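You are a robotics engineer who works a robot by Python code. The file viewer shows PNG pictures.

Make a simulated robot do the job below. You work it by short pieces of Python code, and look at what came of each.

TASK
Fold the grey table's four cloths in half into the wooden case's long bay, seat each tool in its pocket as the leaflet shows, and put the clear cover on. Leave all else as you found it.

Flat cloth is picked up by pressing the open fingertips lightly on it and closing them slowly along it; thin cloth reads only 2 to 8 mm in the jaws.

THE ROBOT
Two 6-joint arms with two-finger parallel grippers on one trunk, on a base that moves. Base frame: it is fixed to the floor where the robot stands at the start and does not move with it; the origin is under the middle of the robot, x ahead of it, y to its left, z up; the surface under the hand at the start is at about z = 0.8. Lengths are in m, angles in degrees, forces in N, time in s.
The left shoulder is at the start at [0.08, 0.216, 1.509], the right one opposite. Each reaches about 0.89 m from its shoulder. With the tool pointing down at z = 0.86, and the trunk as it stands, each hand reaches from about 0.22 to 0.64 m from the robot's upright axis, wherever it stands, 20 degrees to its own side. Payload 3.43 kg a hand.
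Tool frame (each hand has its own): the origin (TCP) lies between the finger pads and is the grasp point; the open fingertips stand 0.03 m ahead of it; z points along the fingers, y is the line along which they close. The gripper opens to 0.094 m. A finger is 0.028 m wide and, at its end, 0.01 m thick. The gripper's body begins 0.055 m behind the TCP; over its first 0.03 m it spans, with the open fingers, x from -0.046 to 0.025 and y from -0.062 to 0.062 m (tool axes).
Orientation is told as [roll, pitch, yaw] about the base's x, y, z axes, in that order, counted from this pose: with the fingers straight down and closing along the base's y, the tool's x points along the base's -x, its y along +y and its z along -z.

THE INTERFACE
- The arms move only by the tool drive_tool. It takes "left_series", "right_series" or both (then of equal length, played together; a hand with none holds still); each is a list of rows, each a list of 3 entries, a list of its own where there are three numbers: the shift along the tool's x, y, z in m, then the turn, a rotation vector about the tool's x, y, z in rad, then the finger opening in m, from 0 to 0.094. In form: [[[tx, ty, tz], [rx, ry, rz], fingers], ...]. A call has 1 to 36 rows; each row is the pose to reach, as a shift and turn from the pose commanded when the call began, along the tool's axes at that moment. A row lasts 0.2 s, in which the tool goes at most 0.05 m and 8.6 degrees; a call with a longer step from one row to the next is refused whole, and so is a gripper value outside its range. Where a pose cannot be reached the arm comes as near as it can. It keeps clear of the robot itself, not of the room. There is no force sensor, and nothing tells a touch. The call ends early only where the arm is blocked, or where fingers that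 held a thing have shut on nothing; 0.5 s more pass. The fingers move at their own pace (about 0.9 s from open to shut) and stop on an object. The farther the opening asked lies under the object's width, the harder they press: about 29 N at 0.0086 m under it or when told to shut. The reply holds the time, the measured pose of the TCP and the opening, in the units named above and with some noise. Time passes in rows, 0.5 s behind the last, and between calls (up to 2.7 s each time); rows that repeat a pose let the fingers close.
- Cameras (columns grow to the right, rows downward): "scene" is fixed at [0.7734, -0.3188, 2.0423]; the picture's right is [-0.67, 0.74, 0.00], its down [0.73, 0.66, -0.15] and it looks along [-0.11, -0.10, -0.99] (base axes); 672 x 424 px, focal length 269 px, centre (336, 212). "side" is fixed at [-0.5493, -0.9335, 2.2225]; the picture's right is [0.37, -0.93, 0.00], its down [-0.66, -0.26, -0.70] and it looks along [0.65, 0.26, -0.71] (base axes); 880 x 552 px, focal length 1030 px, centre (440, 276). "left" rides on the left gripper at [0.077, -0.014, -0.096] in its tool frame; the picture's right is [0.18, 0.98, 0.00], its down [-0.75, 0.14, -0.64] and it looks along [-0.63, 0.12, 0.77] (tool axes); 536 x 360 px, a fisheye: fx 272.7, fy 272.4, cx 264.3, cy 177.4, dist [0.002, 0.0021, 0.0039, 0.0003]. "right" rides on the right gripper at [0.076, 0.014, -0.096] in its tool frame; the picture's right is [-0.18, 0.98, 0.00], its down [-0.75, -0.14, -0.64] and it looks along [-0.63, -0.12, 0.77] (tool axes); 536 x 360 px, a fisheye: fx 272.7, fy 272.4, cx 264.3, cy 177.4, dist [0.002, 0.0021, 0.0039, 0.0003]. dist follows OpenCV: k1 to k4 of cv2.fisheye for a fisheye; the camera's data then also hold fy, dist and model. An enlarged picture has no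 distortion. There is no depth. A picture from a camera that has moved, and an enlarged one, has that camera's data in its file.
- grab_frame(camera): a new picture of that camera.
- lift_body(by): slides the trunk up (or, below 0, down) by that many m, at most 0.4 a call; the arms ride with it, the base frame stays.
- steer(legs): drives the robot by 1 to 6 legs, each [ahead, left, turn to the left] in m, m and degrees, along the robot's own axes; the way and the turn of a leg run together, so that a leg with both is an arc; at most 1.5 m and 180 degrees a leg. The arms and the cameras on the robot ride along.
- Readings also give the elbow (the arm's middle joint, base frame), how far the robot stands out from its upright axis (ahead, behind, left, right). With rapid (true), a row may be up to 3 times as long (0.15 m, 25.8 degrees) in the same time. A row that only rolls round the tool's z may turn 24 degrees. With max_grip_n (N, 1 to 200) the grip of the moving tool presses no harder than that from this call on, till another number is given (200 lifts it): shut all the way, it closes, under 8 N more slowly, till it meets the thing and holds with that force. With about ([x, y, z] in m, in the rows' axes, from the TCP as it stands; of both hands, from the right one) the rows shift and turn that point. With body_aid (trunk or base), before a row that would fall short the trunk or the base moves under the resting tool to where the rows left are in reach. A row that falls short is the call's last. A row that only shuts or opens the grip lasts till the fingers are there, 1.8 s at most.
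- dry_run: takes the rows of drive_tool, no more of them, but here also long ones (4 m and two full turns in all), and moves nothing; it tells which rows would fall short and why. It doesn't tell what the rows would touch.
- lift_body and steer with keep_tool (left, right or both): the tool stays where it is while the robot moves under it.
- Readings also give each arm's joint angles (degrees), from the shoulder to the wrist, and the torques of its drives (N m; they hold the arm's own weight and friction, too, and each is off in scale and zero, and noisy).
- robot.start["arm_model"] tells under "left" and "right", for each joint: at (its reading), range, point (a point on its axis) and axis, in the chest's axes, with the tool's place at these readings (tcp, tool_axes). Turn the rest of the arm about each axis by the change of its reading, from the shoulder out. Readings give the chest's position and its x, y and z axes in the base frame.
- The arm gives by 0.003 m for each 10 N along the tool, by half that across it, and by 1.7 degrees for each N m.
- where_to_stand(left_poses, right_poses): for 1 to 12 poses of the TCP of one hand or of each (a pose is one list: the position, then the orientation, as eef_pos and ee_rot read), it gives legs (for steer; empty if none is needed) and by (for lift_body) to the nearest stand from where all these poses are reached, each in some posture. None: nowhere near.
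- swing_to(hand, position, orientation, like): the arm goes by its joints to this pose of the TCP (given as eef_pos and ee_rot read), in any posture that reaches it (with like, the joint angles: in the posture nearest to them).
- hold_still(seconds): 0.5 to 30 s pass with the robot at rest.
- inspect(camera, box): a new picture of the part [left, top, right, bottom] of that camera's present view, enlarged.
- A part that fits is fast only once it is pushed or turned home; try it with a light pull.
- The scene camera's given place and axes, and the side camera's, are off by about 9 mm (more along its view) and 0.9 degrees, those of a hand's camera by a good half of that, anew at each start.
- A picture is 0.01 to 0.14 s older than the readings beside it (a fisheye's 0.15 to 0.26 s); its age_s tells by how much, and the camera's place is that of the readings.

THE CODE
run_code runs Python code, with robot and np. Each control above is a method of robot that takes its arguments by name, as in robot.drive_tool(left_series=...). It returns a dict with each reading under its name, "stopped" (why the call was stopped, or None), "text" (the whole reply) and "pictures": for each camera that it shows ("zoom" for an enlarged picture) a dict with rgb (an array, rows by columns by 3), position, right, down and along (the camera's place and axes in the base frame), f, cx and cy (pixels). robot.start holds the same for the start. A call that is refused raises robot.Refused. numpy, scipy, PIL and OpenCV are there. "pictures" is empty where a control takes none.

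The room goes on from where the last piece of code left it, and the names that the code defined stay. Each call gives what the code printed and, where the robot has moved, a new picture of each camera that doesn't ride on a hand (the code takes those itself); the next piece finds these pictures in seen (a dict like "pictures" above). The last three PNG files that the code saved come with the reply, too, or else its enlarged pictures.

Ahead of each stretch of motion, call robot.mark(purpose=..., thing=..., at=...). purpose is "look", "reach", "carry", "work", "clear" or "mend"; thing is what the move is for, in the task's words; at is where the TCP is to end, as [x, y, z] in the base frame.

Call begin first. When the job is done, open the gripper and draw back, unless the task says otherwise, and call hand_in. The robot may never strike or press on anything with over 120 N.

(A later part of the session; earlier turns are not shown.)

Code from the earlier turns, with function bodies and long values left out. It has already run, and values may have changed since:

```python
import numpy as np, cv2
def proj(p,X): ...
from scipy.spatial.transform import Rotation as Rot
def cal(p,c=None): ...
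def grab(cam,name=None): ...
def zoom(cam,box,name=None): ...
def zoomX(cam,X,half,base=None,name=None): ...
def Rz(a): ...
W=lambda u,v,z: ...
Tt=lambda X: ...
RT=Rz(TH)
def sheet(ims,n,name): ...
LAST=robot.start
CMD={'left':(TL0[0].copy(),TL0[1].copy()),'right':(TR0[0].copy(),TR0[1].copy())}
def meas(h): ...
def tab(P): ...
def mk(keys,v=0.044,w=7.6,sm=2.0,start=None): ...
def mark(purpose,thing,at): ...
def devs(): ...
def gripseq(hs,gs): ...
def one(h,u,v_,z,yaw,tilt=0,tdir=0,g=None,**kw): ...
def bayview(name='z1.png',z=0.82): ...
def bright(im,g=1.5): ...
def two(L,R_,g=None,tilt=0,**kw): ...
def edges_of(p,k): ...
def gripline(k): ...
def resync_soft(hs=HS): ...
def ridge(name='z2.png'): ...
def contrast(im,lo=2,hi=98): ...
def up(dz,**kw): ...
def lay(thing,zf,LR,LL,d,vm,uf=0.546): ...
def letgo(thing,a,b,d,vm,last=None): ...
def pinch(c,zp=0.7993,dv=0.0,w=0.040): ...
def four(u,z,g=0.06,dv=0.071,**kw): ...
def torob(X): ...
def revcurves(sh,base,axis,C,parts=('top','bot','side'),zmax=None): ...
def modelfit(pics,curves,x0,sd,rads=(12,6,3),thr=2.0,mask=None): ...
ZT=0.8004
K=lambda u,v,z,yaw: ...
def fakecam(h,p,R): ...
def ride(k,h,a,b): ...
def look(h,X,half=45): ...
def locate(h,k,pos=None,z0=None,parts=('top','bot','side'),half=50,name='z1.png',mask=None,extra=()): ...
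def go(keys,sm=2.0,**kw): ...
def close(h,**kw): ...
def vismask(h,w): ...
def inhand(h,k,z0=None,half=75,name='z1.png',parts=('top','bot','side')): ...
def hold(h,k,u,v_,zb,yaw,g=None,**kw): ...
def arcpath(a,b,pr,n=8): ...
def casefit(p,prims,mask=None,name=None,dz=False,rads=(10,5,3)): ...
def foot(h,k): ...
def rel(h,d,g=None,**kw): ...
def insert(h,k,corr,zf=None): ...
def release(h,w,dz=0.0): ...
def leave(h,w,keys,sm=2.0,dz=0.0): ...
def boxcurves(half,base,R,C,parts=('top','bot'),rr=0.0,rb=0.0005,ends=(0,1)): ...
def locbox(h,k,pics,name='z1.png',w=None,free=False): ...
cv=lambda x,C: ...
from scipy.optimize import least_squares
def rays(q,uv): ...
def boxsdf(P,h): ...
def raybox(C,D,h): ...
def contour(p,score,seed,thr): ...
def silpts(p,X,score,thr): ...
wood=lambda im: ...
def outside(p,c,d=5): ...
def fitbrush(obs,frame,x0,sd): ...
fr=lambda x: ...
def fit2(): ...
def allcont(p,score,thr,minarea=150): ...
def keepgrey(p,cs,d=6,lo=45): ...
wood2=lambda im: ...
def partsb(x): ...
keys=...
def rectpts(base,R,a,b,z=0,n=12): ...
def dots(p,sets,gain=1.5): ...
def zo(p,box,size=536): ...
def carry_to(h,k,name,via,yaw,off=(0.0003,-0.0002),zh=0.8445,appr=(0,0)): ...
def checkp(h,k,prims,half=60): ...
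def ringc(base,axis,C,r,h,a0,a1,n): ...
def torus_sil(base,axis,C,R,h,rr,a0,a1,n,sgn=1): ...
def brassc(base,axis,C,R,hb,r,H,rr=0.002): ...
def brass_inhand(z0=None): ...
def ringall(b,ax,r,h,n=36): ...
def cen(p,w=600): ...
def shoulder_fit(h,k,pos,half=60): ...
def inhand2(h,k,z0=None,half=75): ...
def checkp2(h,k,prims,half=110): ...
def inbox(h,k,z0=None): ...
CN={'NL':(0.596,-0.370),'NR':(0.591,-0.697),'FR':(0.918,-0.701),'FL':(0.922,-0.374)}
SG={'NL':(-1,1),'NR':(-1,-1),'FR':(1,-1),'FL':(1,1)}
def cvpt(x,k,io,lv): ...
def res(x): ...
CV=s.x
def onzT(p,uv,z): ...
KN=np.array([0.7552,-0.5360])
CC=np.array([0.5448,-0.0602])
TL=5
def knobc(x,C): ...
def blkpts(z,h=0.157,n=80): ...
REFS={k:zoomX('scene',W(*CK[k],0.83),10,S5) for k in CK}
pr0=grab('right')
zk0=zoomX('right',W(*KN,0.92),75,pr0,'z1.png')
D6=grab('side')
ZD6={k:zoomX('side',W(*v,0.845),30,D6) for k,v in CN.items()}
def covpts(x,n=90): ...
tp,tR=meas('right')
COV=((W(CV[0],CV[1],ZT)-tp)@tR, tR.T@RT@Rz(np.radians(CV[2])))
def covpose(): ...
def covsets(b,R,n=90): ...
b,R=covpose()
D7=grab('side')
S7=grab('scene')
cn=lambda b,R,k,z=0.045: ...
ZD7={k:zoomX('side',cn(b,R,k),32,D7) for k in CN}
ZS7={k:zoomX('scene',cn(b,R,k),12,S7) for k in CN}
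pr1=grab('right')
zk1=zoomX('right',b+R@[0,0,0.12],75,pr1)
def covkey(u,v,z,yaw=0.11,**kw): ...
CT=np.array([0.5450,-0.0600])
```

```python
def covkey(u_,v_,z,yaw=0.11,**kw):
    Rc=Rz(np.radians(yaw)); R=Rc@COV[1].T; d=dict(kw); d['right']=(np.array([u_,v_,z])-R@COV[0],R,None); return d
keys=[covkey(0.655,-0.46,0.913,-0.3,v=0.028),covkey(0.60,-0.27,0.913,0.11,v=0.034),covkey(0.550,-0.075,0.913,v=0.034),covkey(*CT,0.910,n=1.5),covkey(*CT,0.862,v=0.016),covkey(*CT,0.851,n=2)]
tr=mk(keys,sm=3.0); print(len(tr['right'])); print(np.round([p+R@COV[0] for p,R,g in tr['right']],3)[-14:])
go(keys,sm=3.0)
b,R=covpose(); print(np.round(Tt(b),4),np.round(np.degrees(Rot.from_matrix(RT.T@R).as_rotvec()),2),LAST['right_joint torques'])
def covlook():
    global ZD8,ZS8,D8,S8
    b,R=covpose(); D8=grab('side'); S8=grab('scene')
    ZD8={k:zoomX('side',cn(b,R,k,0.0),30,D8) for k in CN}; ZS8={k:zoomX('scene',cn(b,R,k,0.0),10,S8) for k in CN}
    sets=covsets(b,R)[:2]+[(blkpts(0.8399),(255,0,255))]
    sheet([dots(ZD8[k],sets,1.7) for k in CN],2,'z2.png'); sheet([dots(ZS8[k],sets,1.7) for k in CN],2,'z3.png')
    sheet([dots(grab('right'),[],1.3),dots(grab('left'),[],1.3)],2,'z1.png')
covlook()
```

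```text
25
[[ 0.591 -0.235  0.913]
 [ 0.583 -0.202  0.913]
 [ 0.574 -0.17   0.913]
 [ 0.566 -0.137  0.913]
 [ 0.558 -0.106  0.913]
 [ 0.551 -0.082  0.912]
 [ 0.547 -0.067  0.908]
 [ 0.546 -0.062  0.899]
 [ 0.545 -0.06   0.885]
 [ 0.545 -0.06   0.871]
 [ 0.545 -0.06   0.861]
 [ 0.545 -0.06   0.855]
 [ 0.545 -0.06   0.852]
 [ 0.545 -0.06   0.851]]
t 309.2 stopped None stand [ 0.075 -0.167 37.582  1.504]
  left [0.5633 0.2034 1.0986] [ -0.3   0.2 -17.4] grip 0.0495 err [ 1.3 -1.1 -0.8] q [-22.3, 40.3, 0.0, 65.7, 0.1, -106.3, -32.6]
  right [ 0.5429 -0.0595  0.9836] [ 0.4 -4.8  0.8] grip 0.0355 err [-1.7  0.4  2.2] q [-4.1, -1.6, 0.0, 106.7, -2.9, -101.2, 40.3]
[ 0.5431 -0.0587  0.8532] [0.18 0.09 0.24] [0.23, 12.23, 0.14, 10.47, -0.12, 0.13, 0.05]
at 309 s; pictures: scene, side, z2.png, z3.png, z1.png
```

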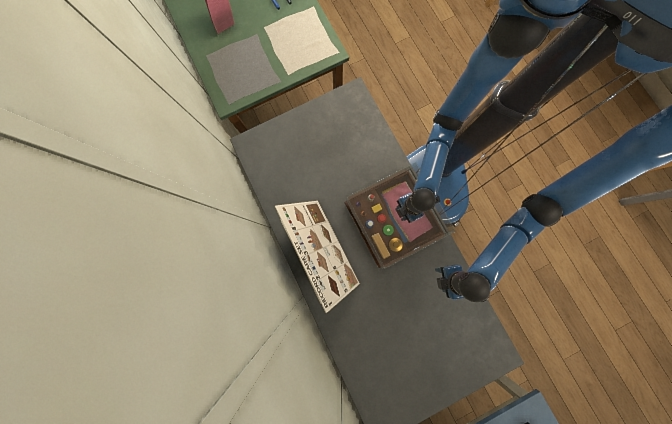

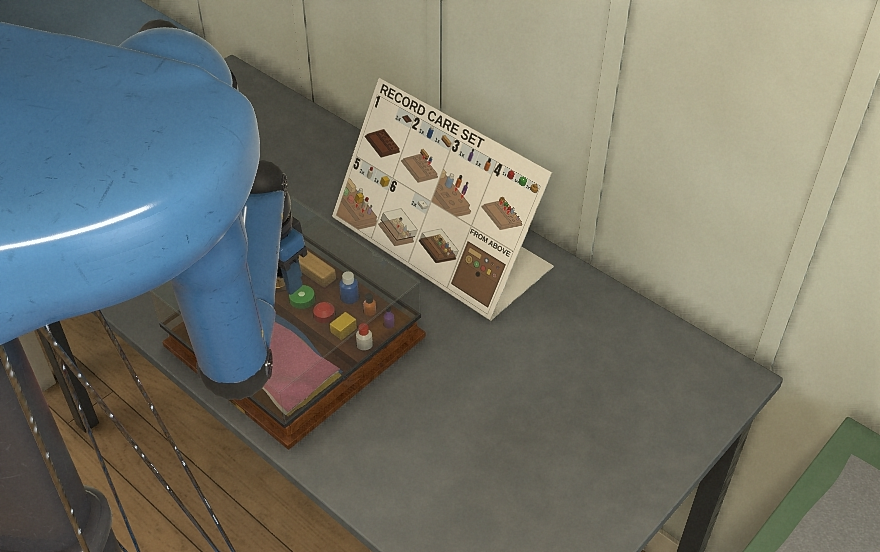

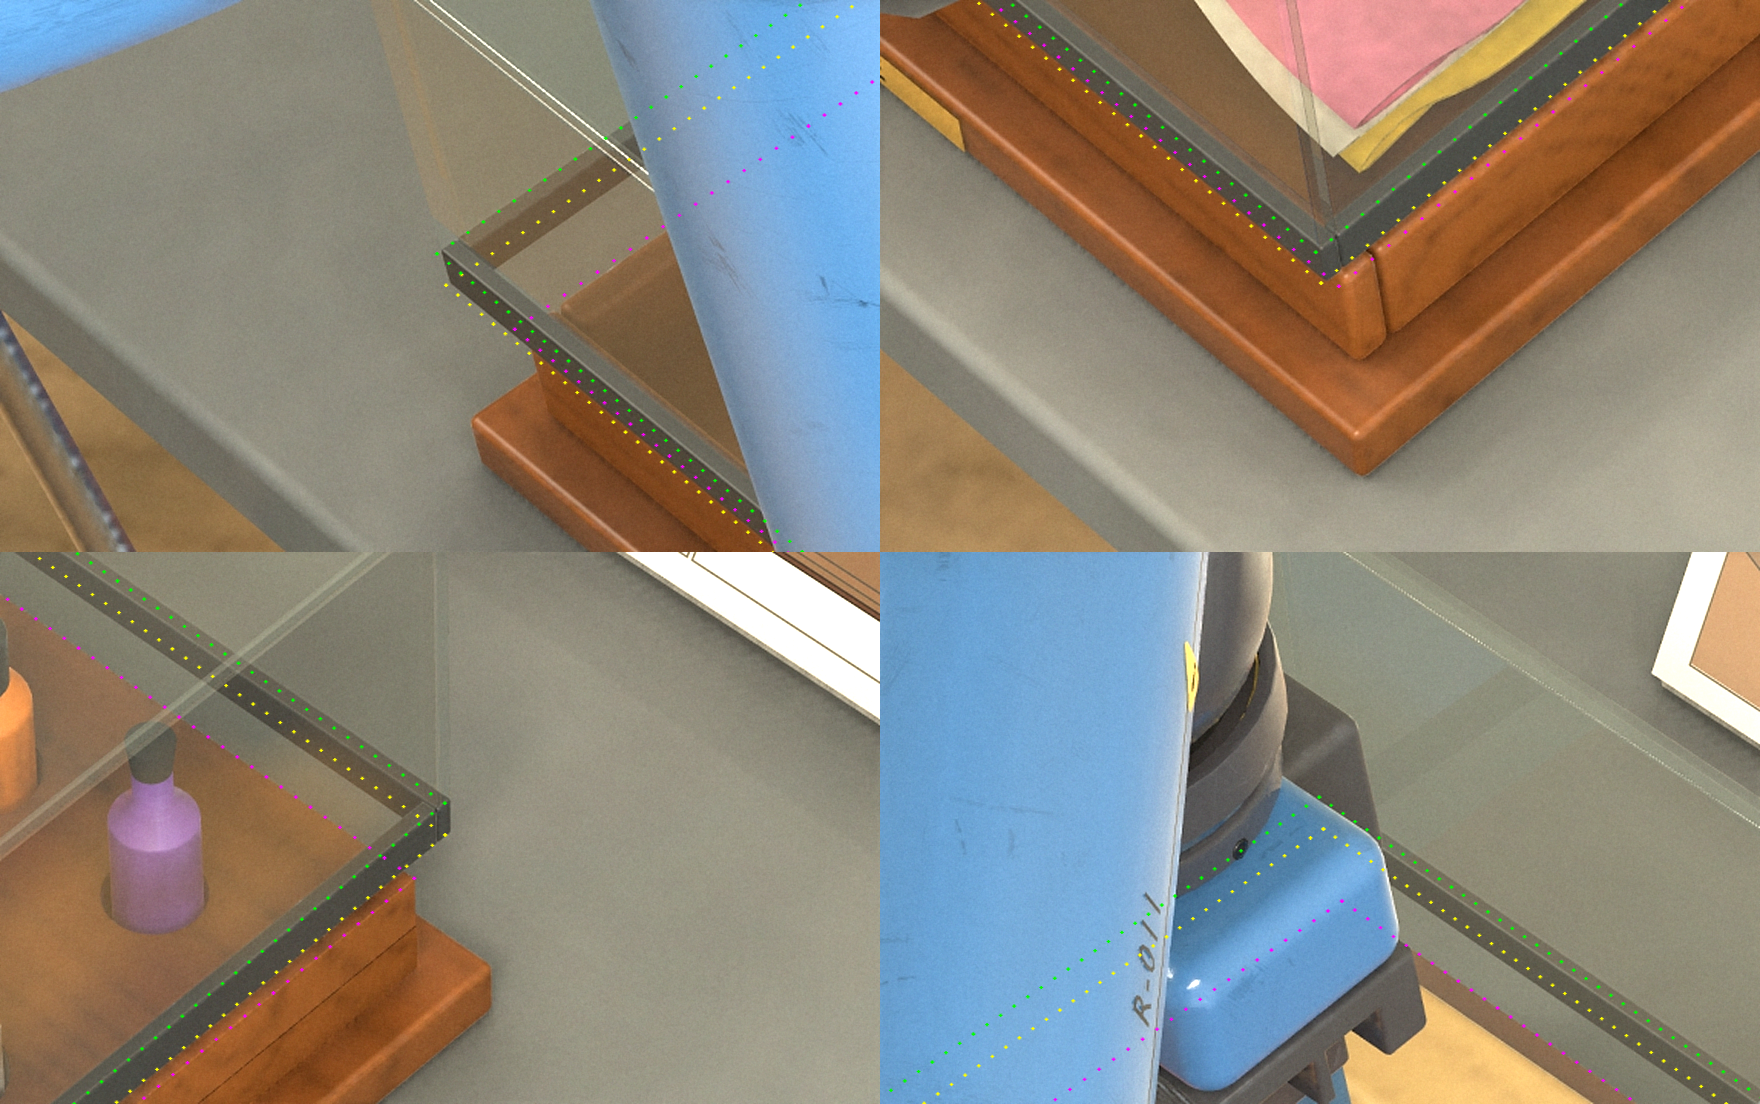

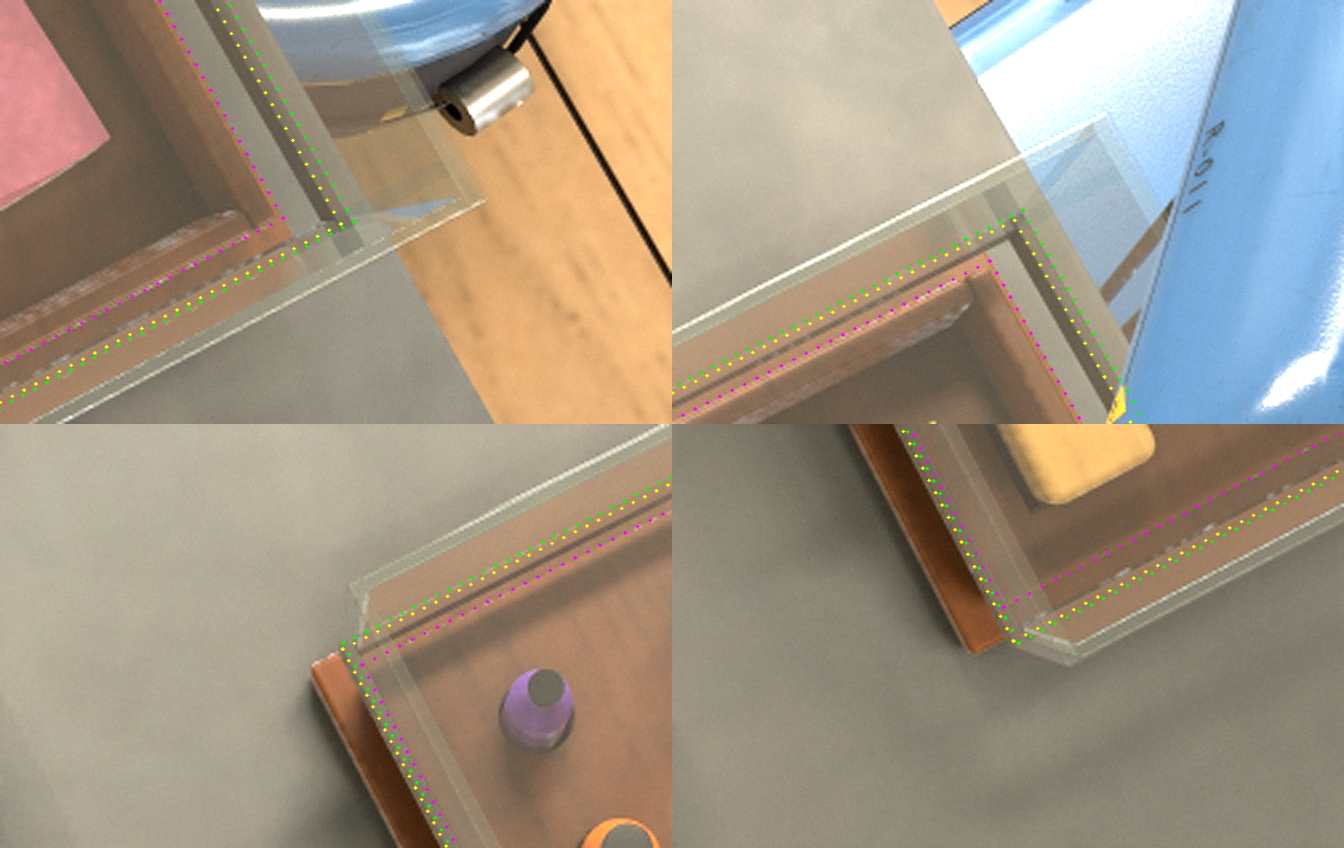

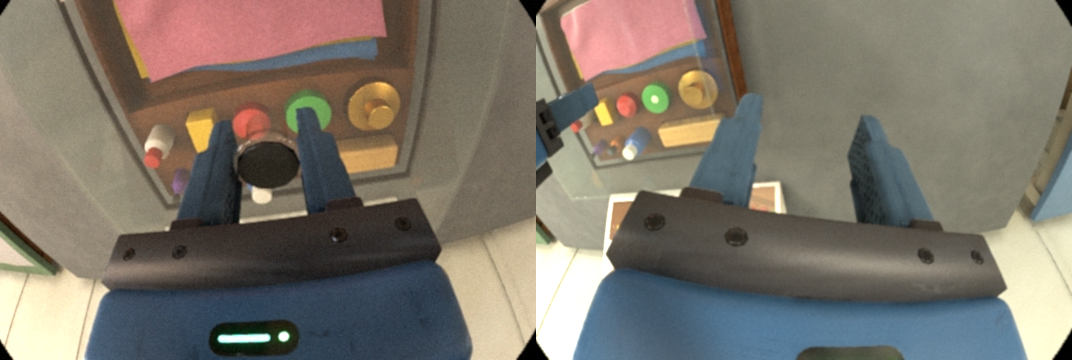

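```python
b0,R0=covpose()
pts=[(ZD8,'NL','o',0,(449,281)),(ZD8,'NL','o',1,(442,251)),(ZD8,'NR','o',0,(446,280)),(ZD8,'NR','o',1,(442,249)),(ZD8,'FR','o',0,(451,280)),(ZD8,'FR','o',1,(450,248)),
(ZS8,'NL','o',2,(487,202)),(ZS8,'NR','i',0,(334,238)),(ZS8,'NR','o',2,(432,114)),(ZS8,'FR','o',2,(348,159)),(ZS8,'FL','o',2,(402,244))]
def cp(x,k,io,lv):
    t=CV[5] if io=='i' else 0; s=SG[k]; R=Rot.from_rotvec(W(*np.radians(x[3:6]))).as_matrix()@R0
    return b0+W(*x[:3])+R@[s[0]*(CV[3]-t),s[1]*(CV[4]-t),[0,CV[6],CV[7]][lv]]
res=lambda x:np.concatenate([(proj(cal(Z[k]),cp(x,k,io,lv)+(W(CV[8],CV[9],0) if Z is ZS8 else 0))-uv)/1.5 for Z,k,io,lv,uv in pts]+[x/np.array([.002,.002,.001,.3,.3,.3])])
s=least_squares(res,np.zeros(6),x_scale=[.001]*3+[.2]*3,loss='soft_l1'); xc=s.x
print('cover',np.round(Tt(b0)+xc[:3],4),np.round(np.degrees(Rot.from_matrix(RT.T@R0).as_rotvec())+xc[3:],2)); print(np.round(s.fun[:-6].reshape(-1,2)*1.5,1).tolist())
cpts=[(ZD8,'NL',1,(471,423)),(ZD8,'NL',0,(483,463)),(ZD8,'NR',1,(477,434)),(ZD8,'NR',0,(483,477)),(ZD8,'FR',1,(492,413)),(ZD8,'FR',0,(492,455)),
(REFS,'NL',1,(375,242)),(REFS,'NR',1,(338,194)),(REFS,'FR',1,(293,227)),(REFS,'FL',1,(317,702))]
cpts[-1]=(REFS,'FL',1,(317,278))
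def cq(x,k,lv): return W(*(x[:2]+Rz(np.radians(x[2]))[:2,:2]@(np.array(SG[k])*x[3:5])),[ZT,x[5]][lv])
res2=lambda x:np.concatenate([(proj(cal(Z[k]),cq(x,k,lv)+(W(CV[8],CV[9],0) if Z is REFS else 0))-uv)/1.5 for Z,k,lv,uv in cpts])
s=least_squares(res2,[0.545,-0.06,0.1,0.166,0.166,0.813],x_scale=[.001,.001,.2,.001,.001,.001],loss='soft_l1'); print('plate',np.round(s.x,4)); print(np.round(s.fun.reshape(-1,2)*1.5,1).tolist())
# right hand camera: rim against the case
pr=grab('right'); bb=b0+W(*xc[:3]); RR=Rot.from_rotvec(W(*np.radians(xc[3:6]))).as_matrix()@R0
sets=[(rectpts(bb,RR,CV[3]-CV[5],CV[4]-CV[5],0,70),(255,255,0)),(blkpts(0.8399),(255,0,255))]
za=zoom('right',[60,0,200,140]); zb=zoom('right',[350,0,490,140]); zc=zoom('right',[110,130,220,240]); ze=zoom('right',[340,110,450,220])
sheet([dots(z,sets,1.8) for z in (za,zb,zc,ze)],2,'z1.png')
```

```text
cover [ 0.5443 -0.0586  0.853 ] [0.22 0.06 0.27]
[[1.3, 1.2], [-0.8, -0.4], [-0.1, -0.4], [-1.4, -0.2], [-2.7, -0.8], [-2.1, -0.3], [-1.8, -2.3], [0.0, 1.4], [-0.6, -1.5], [-0.7, 0.3], [-5.9, -2.6]]
plate [ 0.5456 -0.0603  0.1553  0.1669  0.167   0.8134]
[[-0.5, -3.1], [0.2, 0.3], [-0.9, 3.3], [0.6, 2.5], [-0.4, -1.2], [0.1, 0.3], [-1.3, -0.1], [-1.7, 2.0], [0.5, 1.0], [-0.0, -0.5]]
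at 309 s; pictures: z1.png
```

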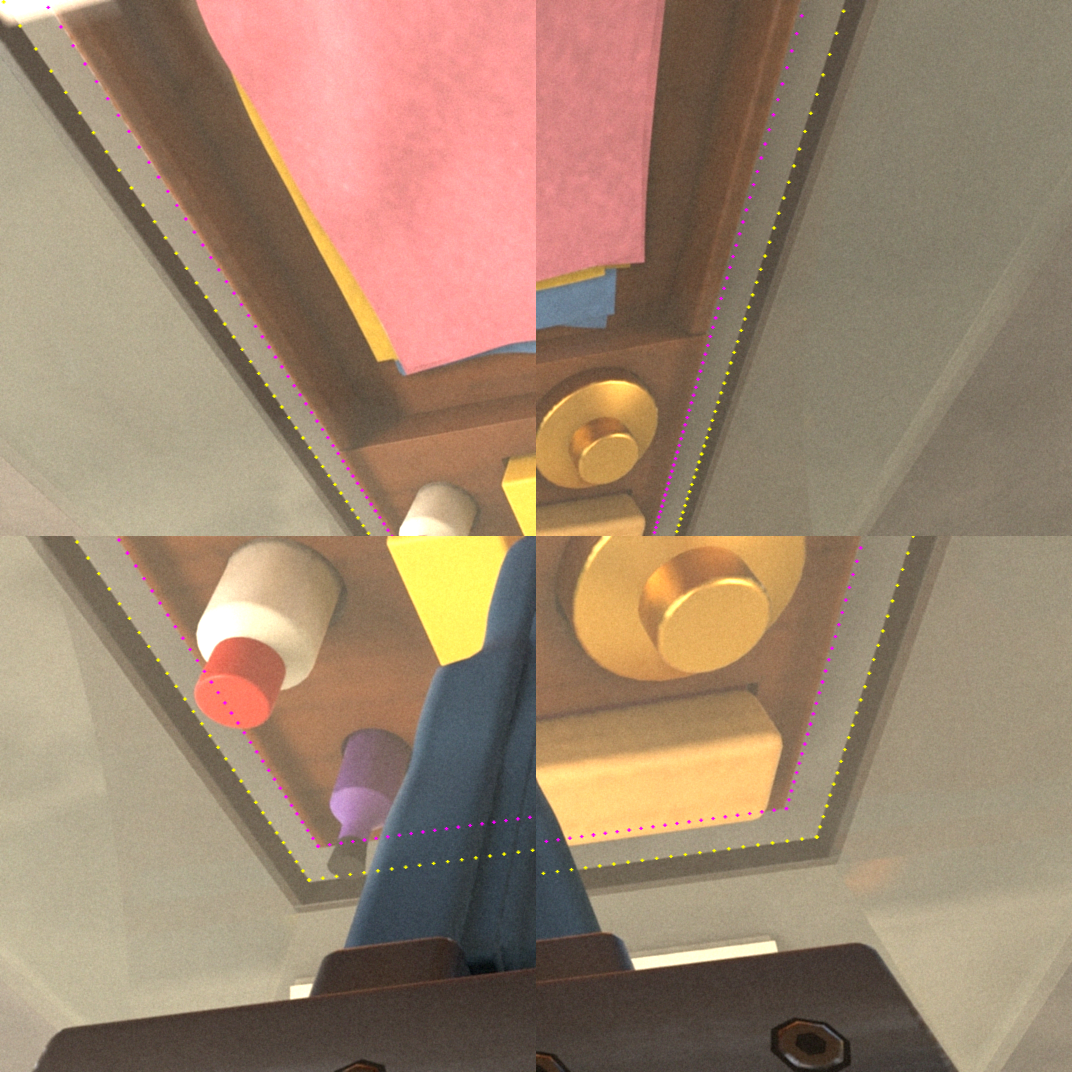

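```python
pc=Tt(b0)+xc[:3]; dR=Rot.from_rotvec(np.radians([-0.2,-0.05,-0.13])).as_matrix(); pcmd,Rcmd=tab(CMD['right'])
def ck(dz,**kw):
    d=dict(kw); d['right']=(pc+dR@(pcmd-pc)+[0.0010,-0.0016,dz],dR@Rcmd,None); return d
go([ck(-0.004,n=1.5),ck(-0.020,v=0.005)],sm=1.5)
b,R=covpose(); print(np.round(Tt(b)+xc[:3],4),np.round(np.degrees(Rot.from_matrix(RT.T@R).as_rotvec())+xc[3:],2),LAST['right_joint torques'])
covlook()
```

```text
t 311.1 stopped None stand [ 0.075 -0.167 37.582  1.504]
  left [0.5633 0.2034 1.0986] [ -0.3   0.2 -17.4] grip 0.0495 err [ 1.3 -1.1 -0.8] q [-22.3, 40.3, 0.0, 65.7, 0.1, -106.3, -32.6]
  right [ 0.5444 -0.0609  0.964 ] [ 0.4 -4.8  0.7] grip 0.0355 err [-1.1  0.1  2.6] q [-3.8, -1.9, 0.0, 103.5, -2.8, -97.6, 40.1]
[ 0.546  -0.0601  0.8334] [0.24 0.06 0.27] [0.05, 12.0, 0.13, 10.32, -0.12, 0.18, 0.08]
at 311 s; pictures: scene, side, z2.png, z3.png, z1.png
```

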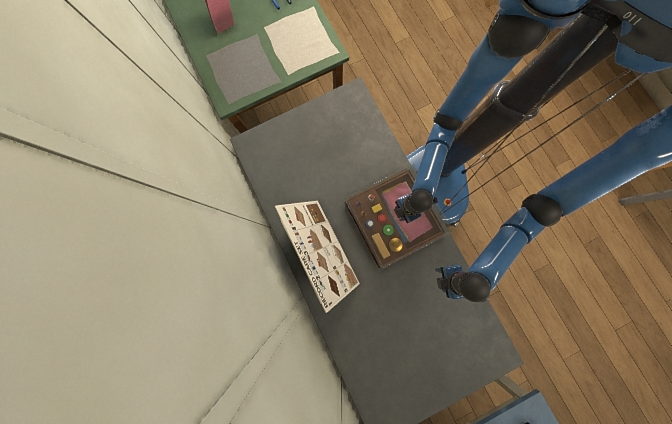

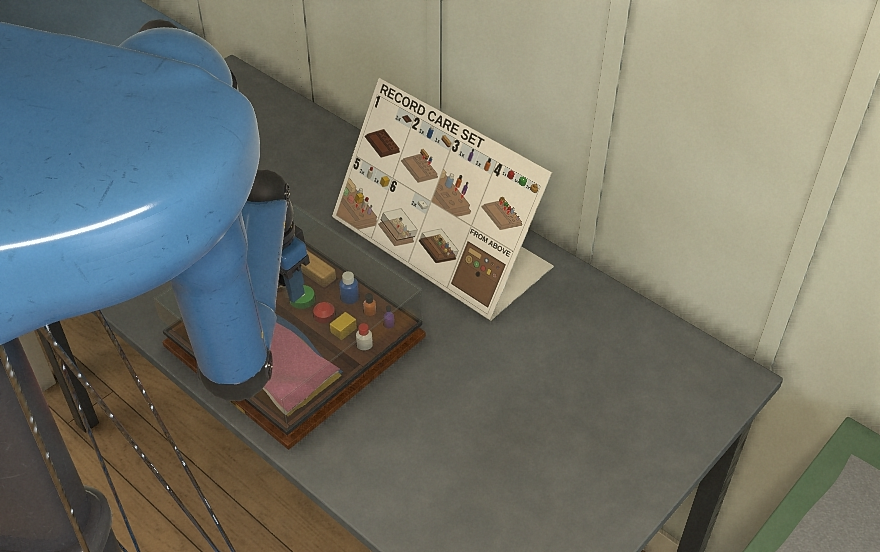

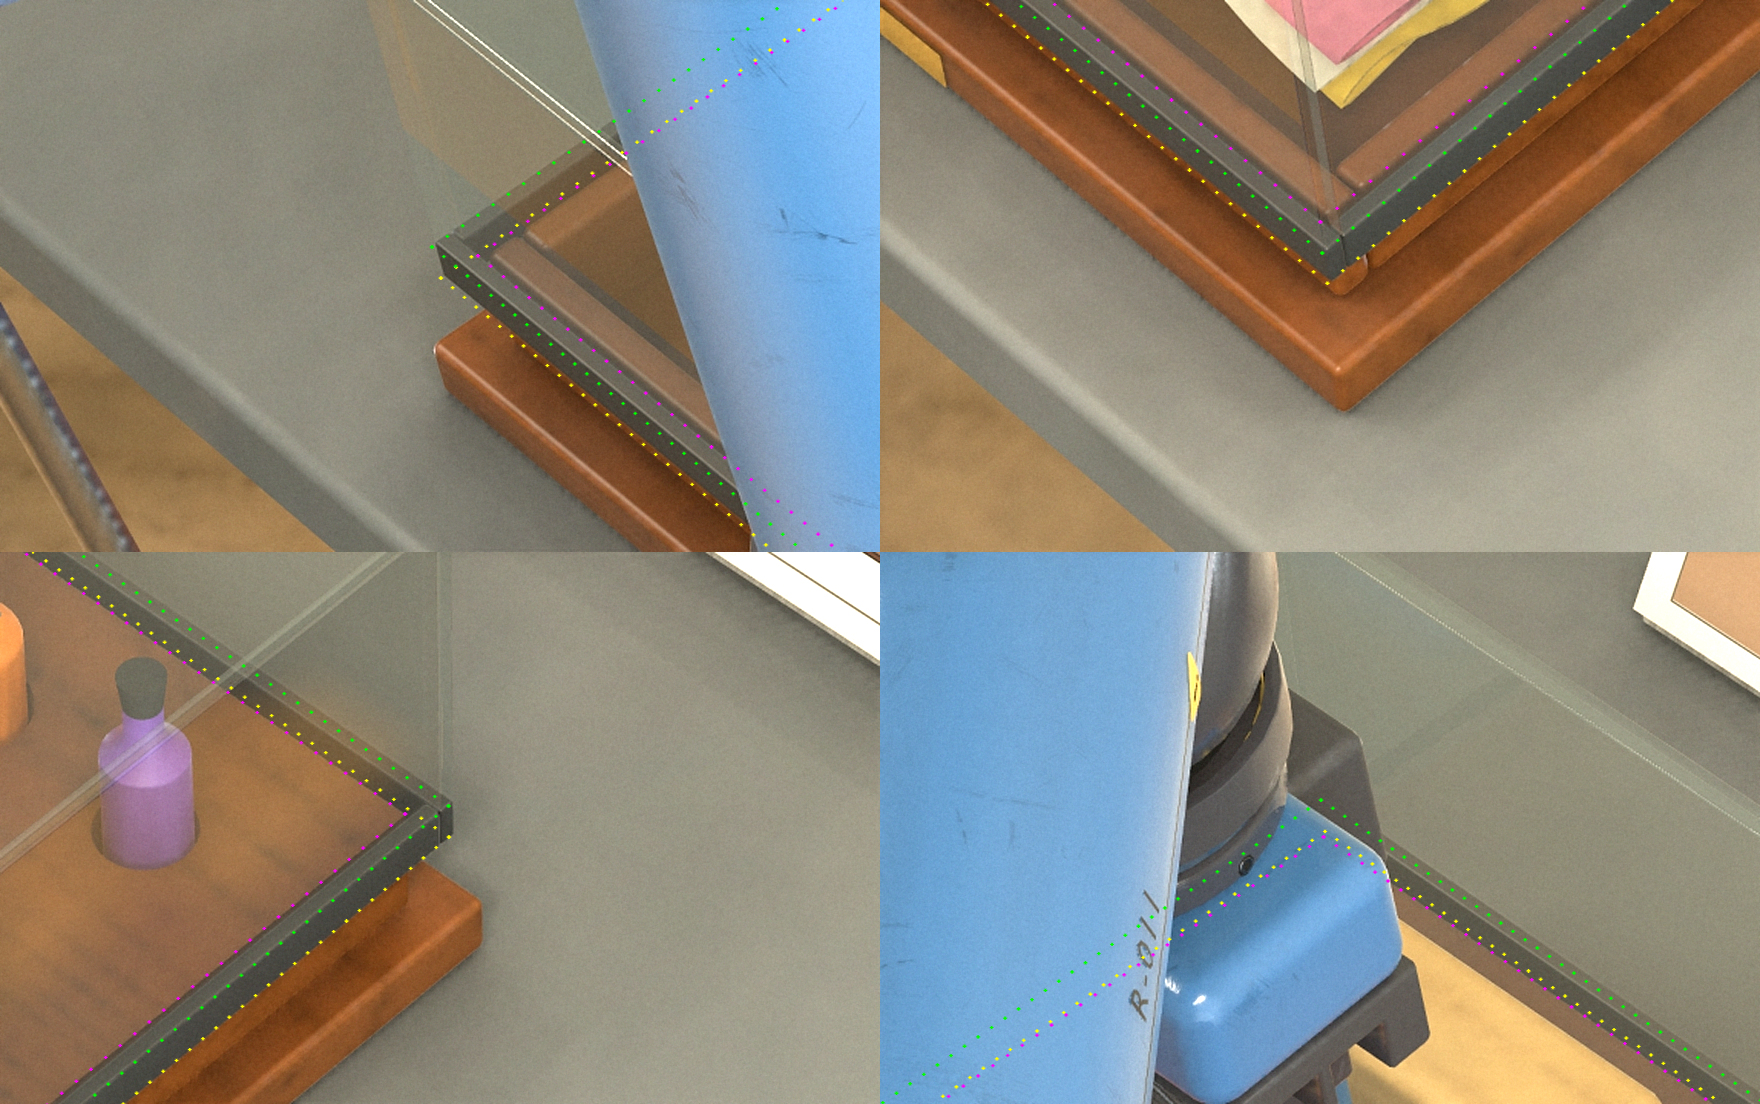

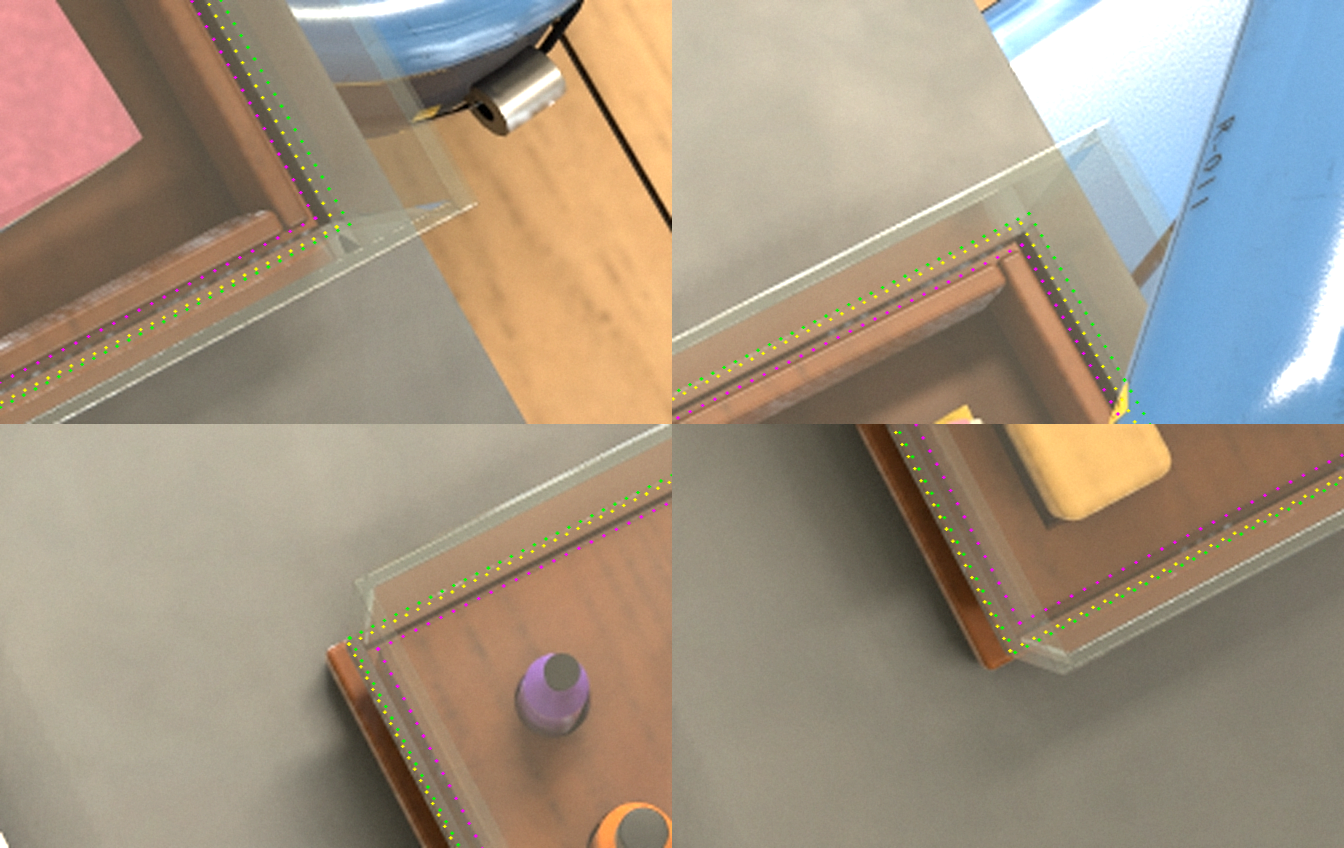

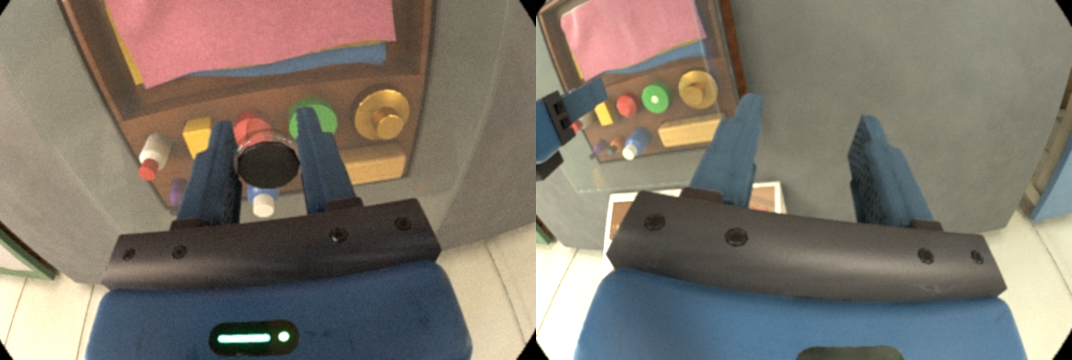

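```python
mark('carry','clear cover',(CC[0],CC[1],0.944))
z_before=tab(meas('right'))[0][2]
go([rel('right',[-0.0005,0,-0.016],v=0.006),rel('right',[-0.0005,0,-0.025],v=0.003)],sm=1.5)
b,R=covpose(); print(np.round(Tt(b)+xc[:3],4),np.round(np.degrees(Rot.from_matrix(RT.T@R).as_rotvec())+xc[3:],2),LAST['right_joint torques'],'went',z_before-tab(meas('right'))[0][2])
covlook()
```

```text
t 312.7 stopped None stand [ 0.074 -0.168 37.577  1.505]
  left [0.5625 0.2029 1.0991] [ -0.2   0.2 -17.4] grip 0.0495 err [ 0.5 -1.6 -0.3] q [-22.3, 40.3, 0.0, 65.7, 0.1, -106.2, -32.6]
  right [ 0.544  -0.0603  0.9448] [ 0.2 -5.   0.7] grip 0.0355 err [-0.9  0.8  8.4] q [-4.0, -1.9, 0.0, 99.9, -3.1, -94.1, 40.5]
[ 0.546  -0.0599  0.8141] [ 0.02 -0.13  0.22] [-0.48, 7.11, 0.16, 5.33, 0.29, 0.01, 0.05] went 0.019271226052826385
at 313 s; pictures: scene, side, z2.png, z3.png, z1.png
```

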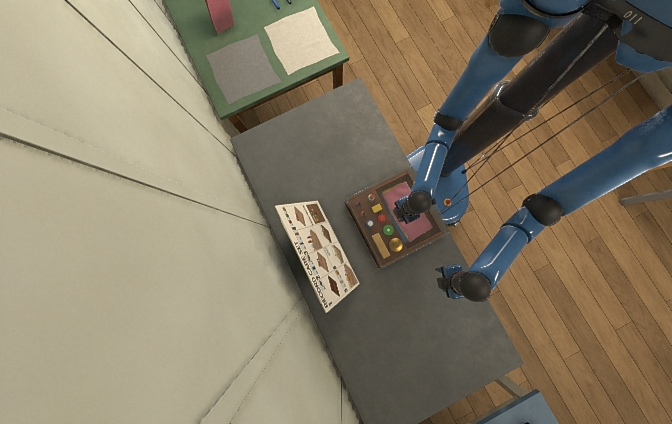

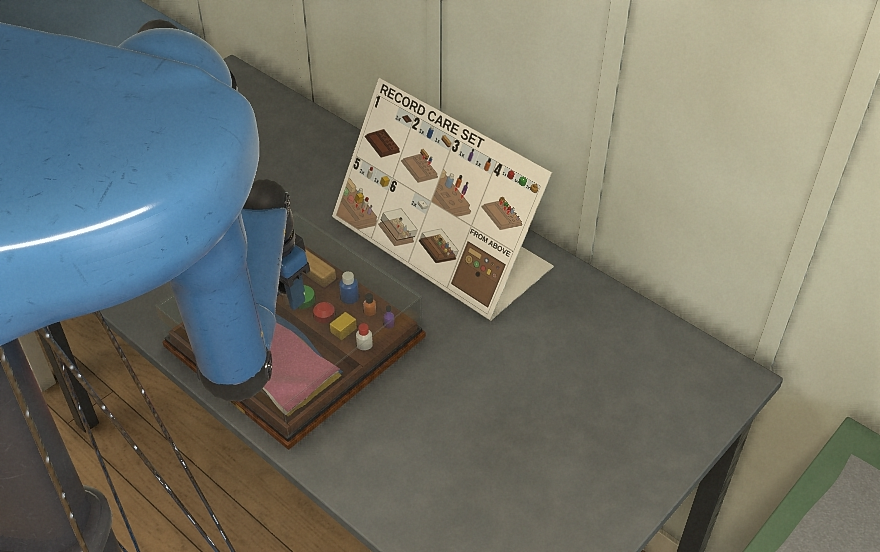

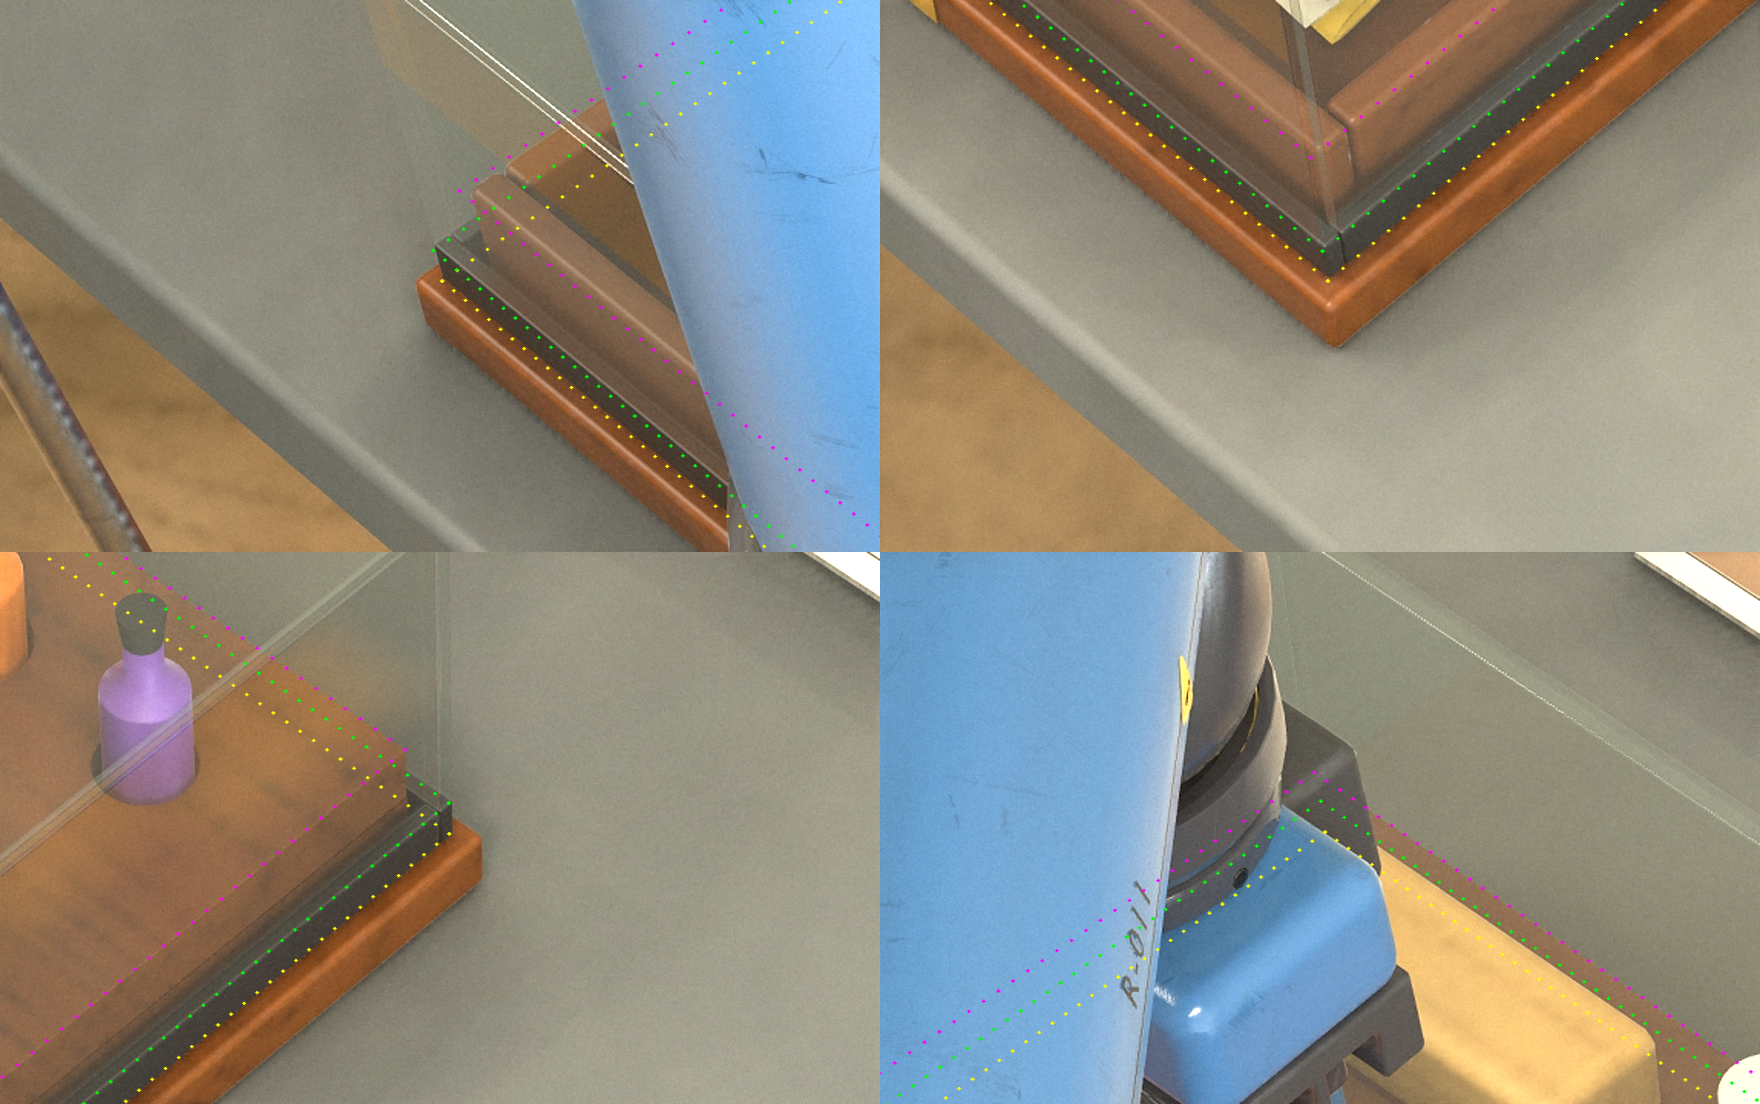

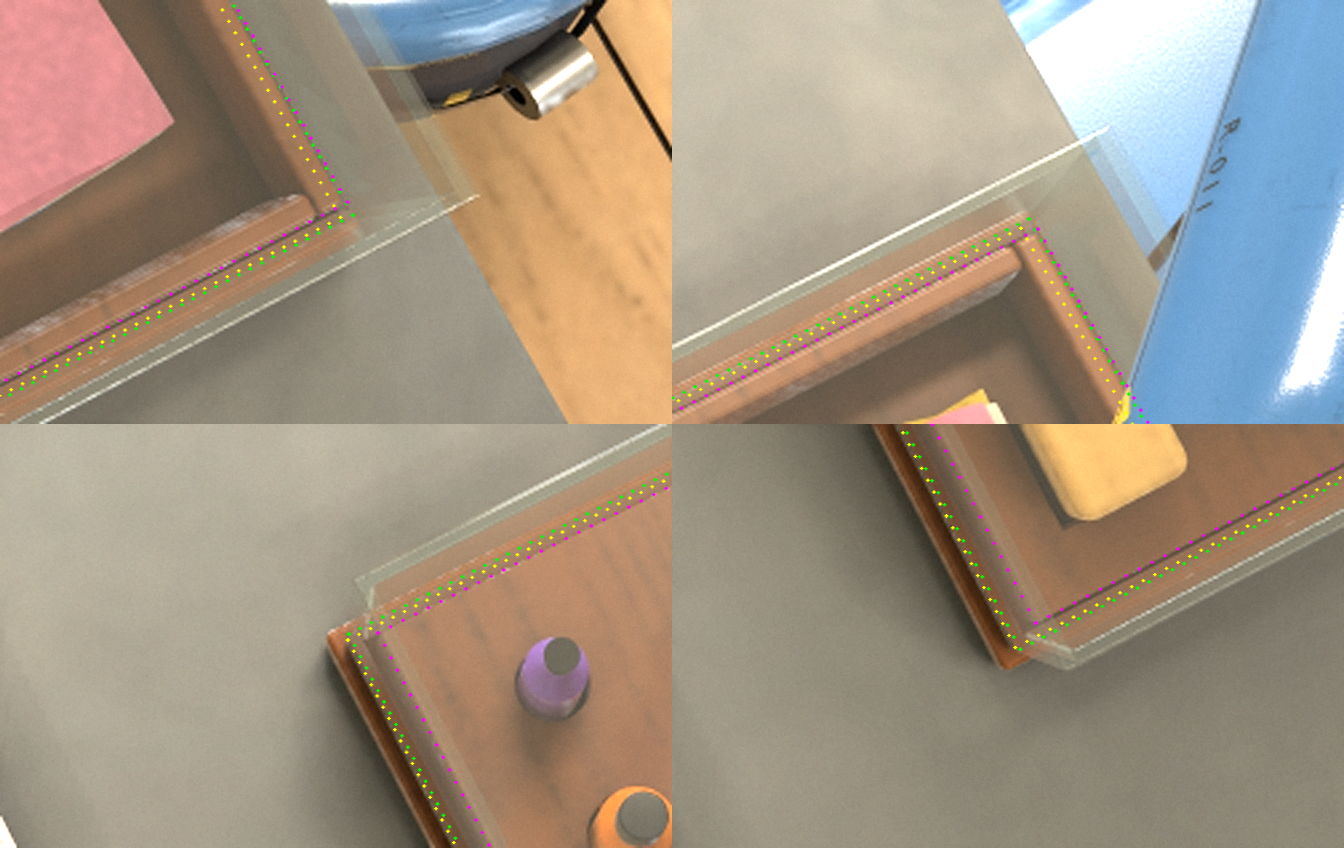

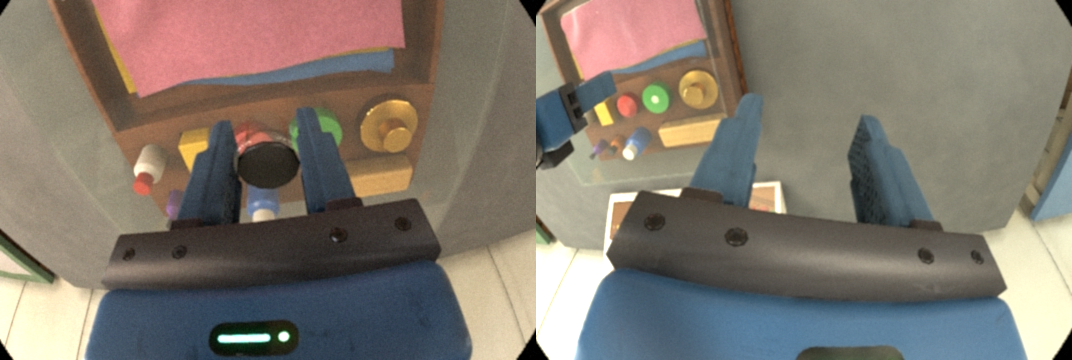

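```python
mark('work','clear cover',(CC[0],CC[1],0.944))
z_before=tab(meas('right'))[0][2]
go([rel('right',[0,0,-0.005],n=2)],sm=1.0)
print('went mm',1000*(z_before-tab(meas('right'))[0][2]),LAST['right_joint torques'])
ZDp=dict(ZD8); Dn=grab('side')
def samezoom(z,k):
    b,R=covpose(); return zoomX('side',W(*(CT+np.array(SG[k])*0.163),0.815),12,Dn)
sheet([dots(samezoom(None,k),[],1.8) for k in ('NL','NR','FR')]+[dots(zoomX('right',covpose()[0]+[0,0,0.12],75,grab('right')),[],1.3)],2,'z1.png')
```

```text
t 313.4 stopped None stand [ 0.072 -0.169 37.577  1.505]
  left [0.5613 0.2025 1.0996] [ -0.2   0.1 -17.4] grip 0.0495 err [-0.7 -2.   0.2] q [-22.3, 40.3, 0.0, 65.7, 0.1, -106.2, -32.6]
  right [ 0.544  -0.0602  0.9448] [ 0.2 -5.3  0.7] grip 0.0355 err [-0.9  0.9 13.4] q [-4.1, -1.8, 0.0, 99.7, -3.2, -93.8, 40.6]
went mm -0.10659112116695457 [-0.99, 3.72, 0.15, 1.9, 0.68, 0.17, 0.09]
at 313 s; pictures: scene, side, z1.png
```

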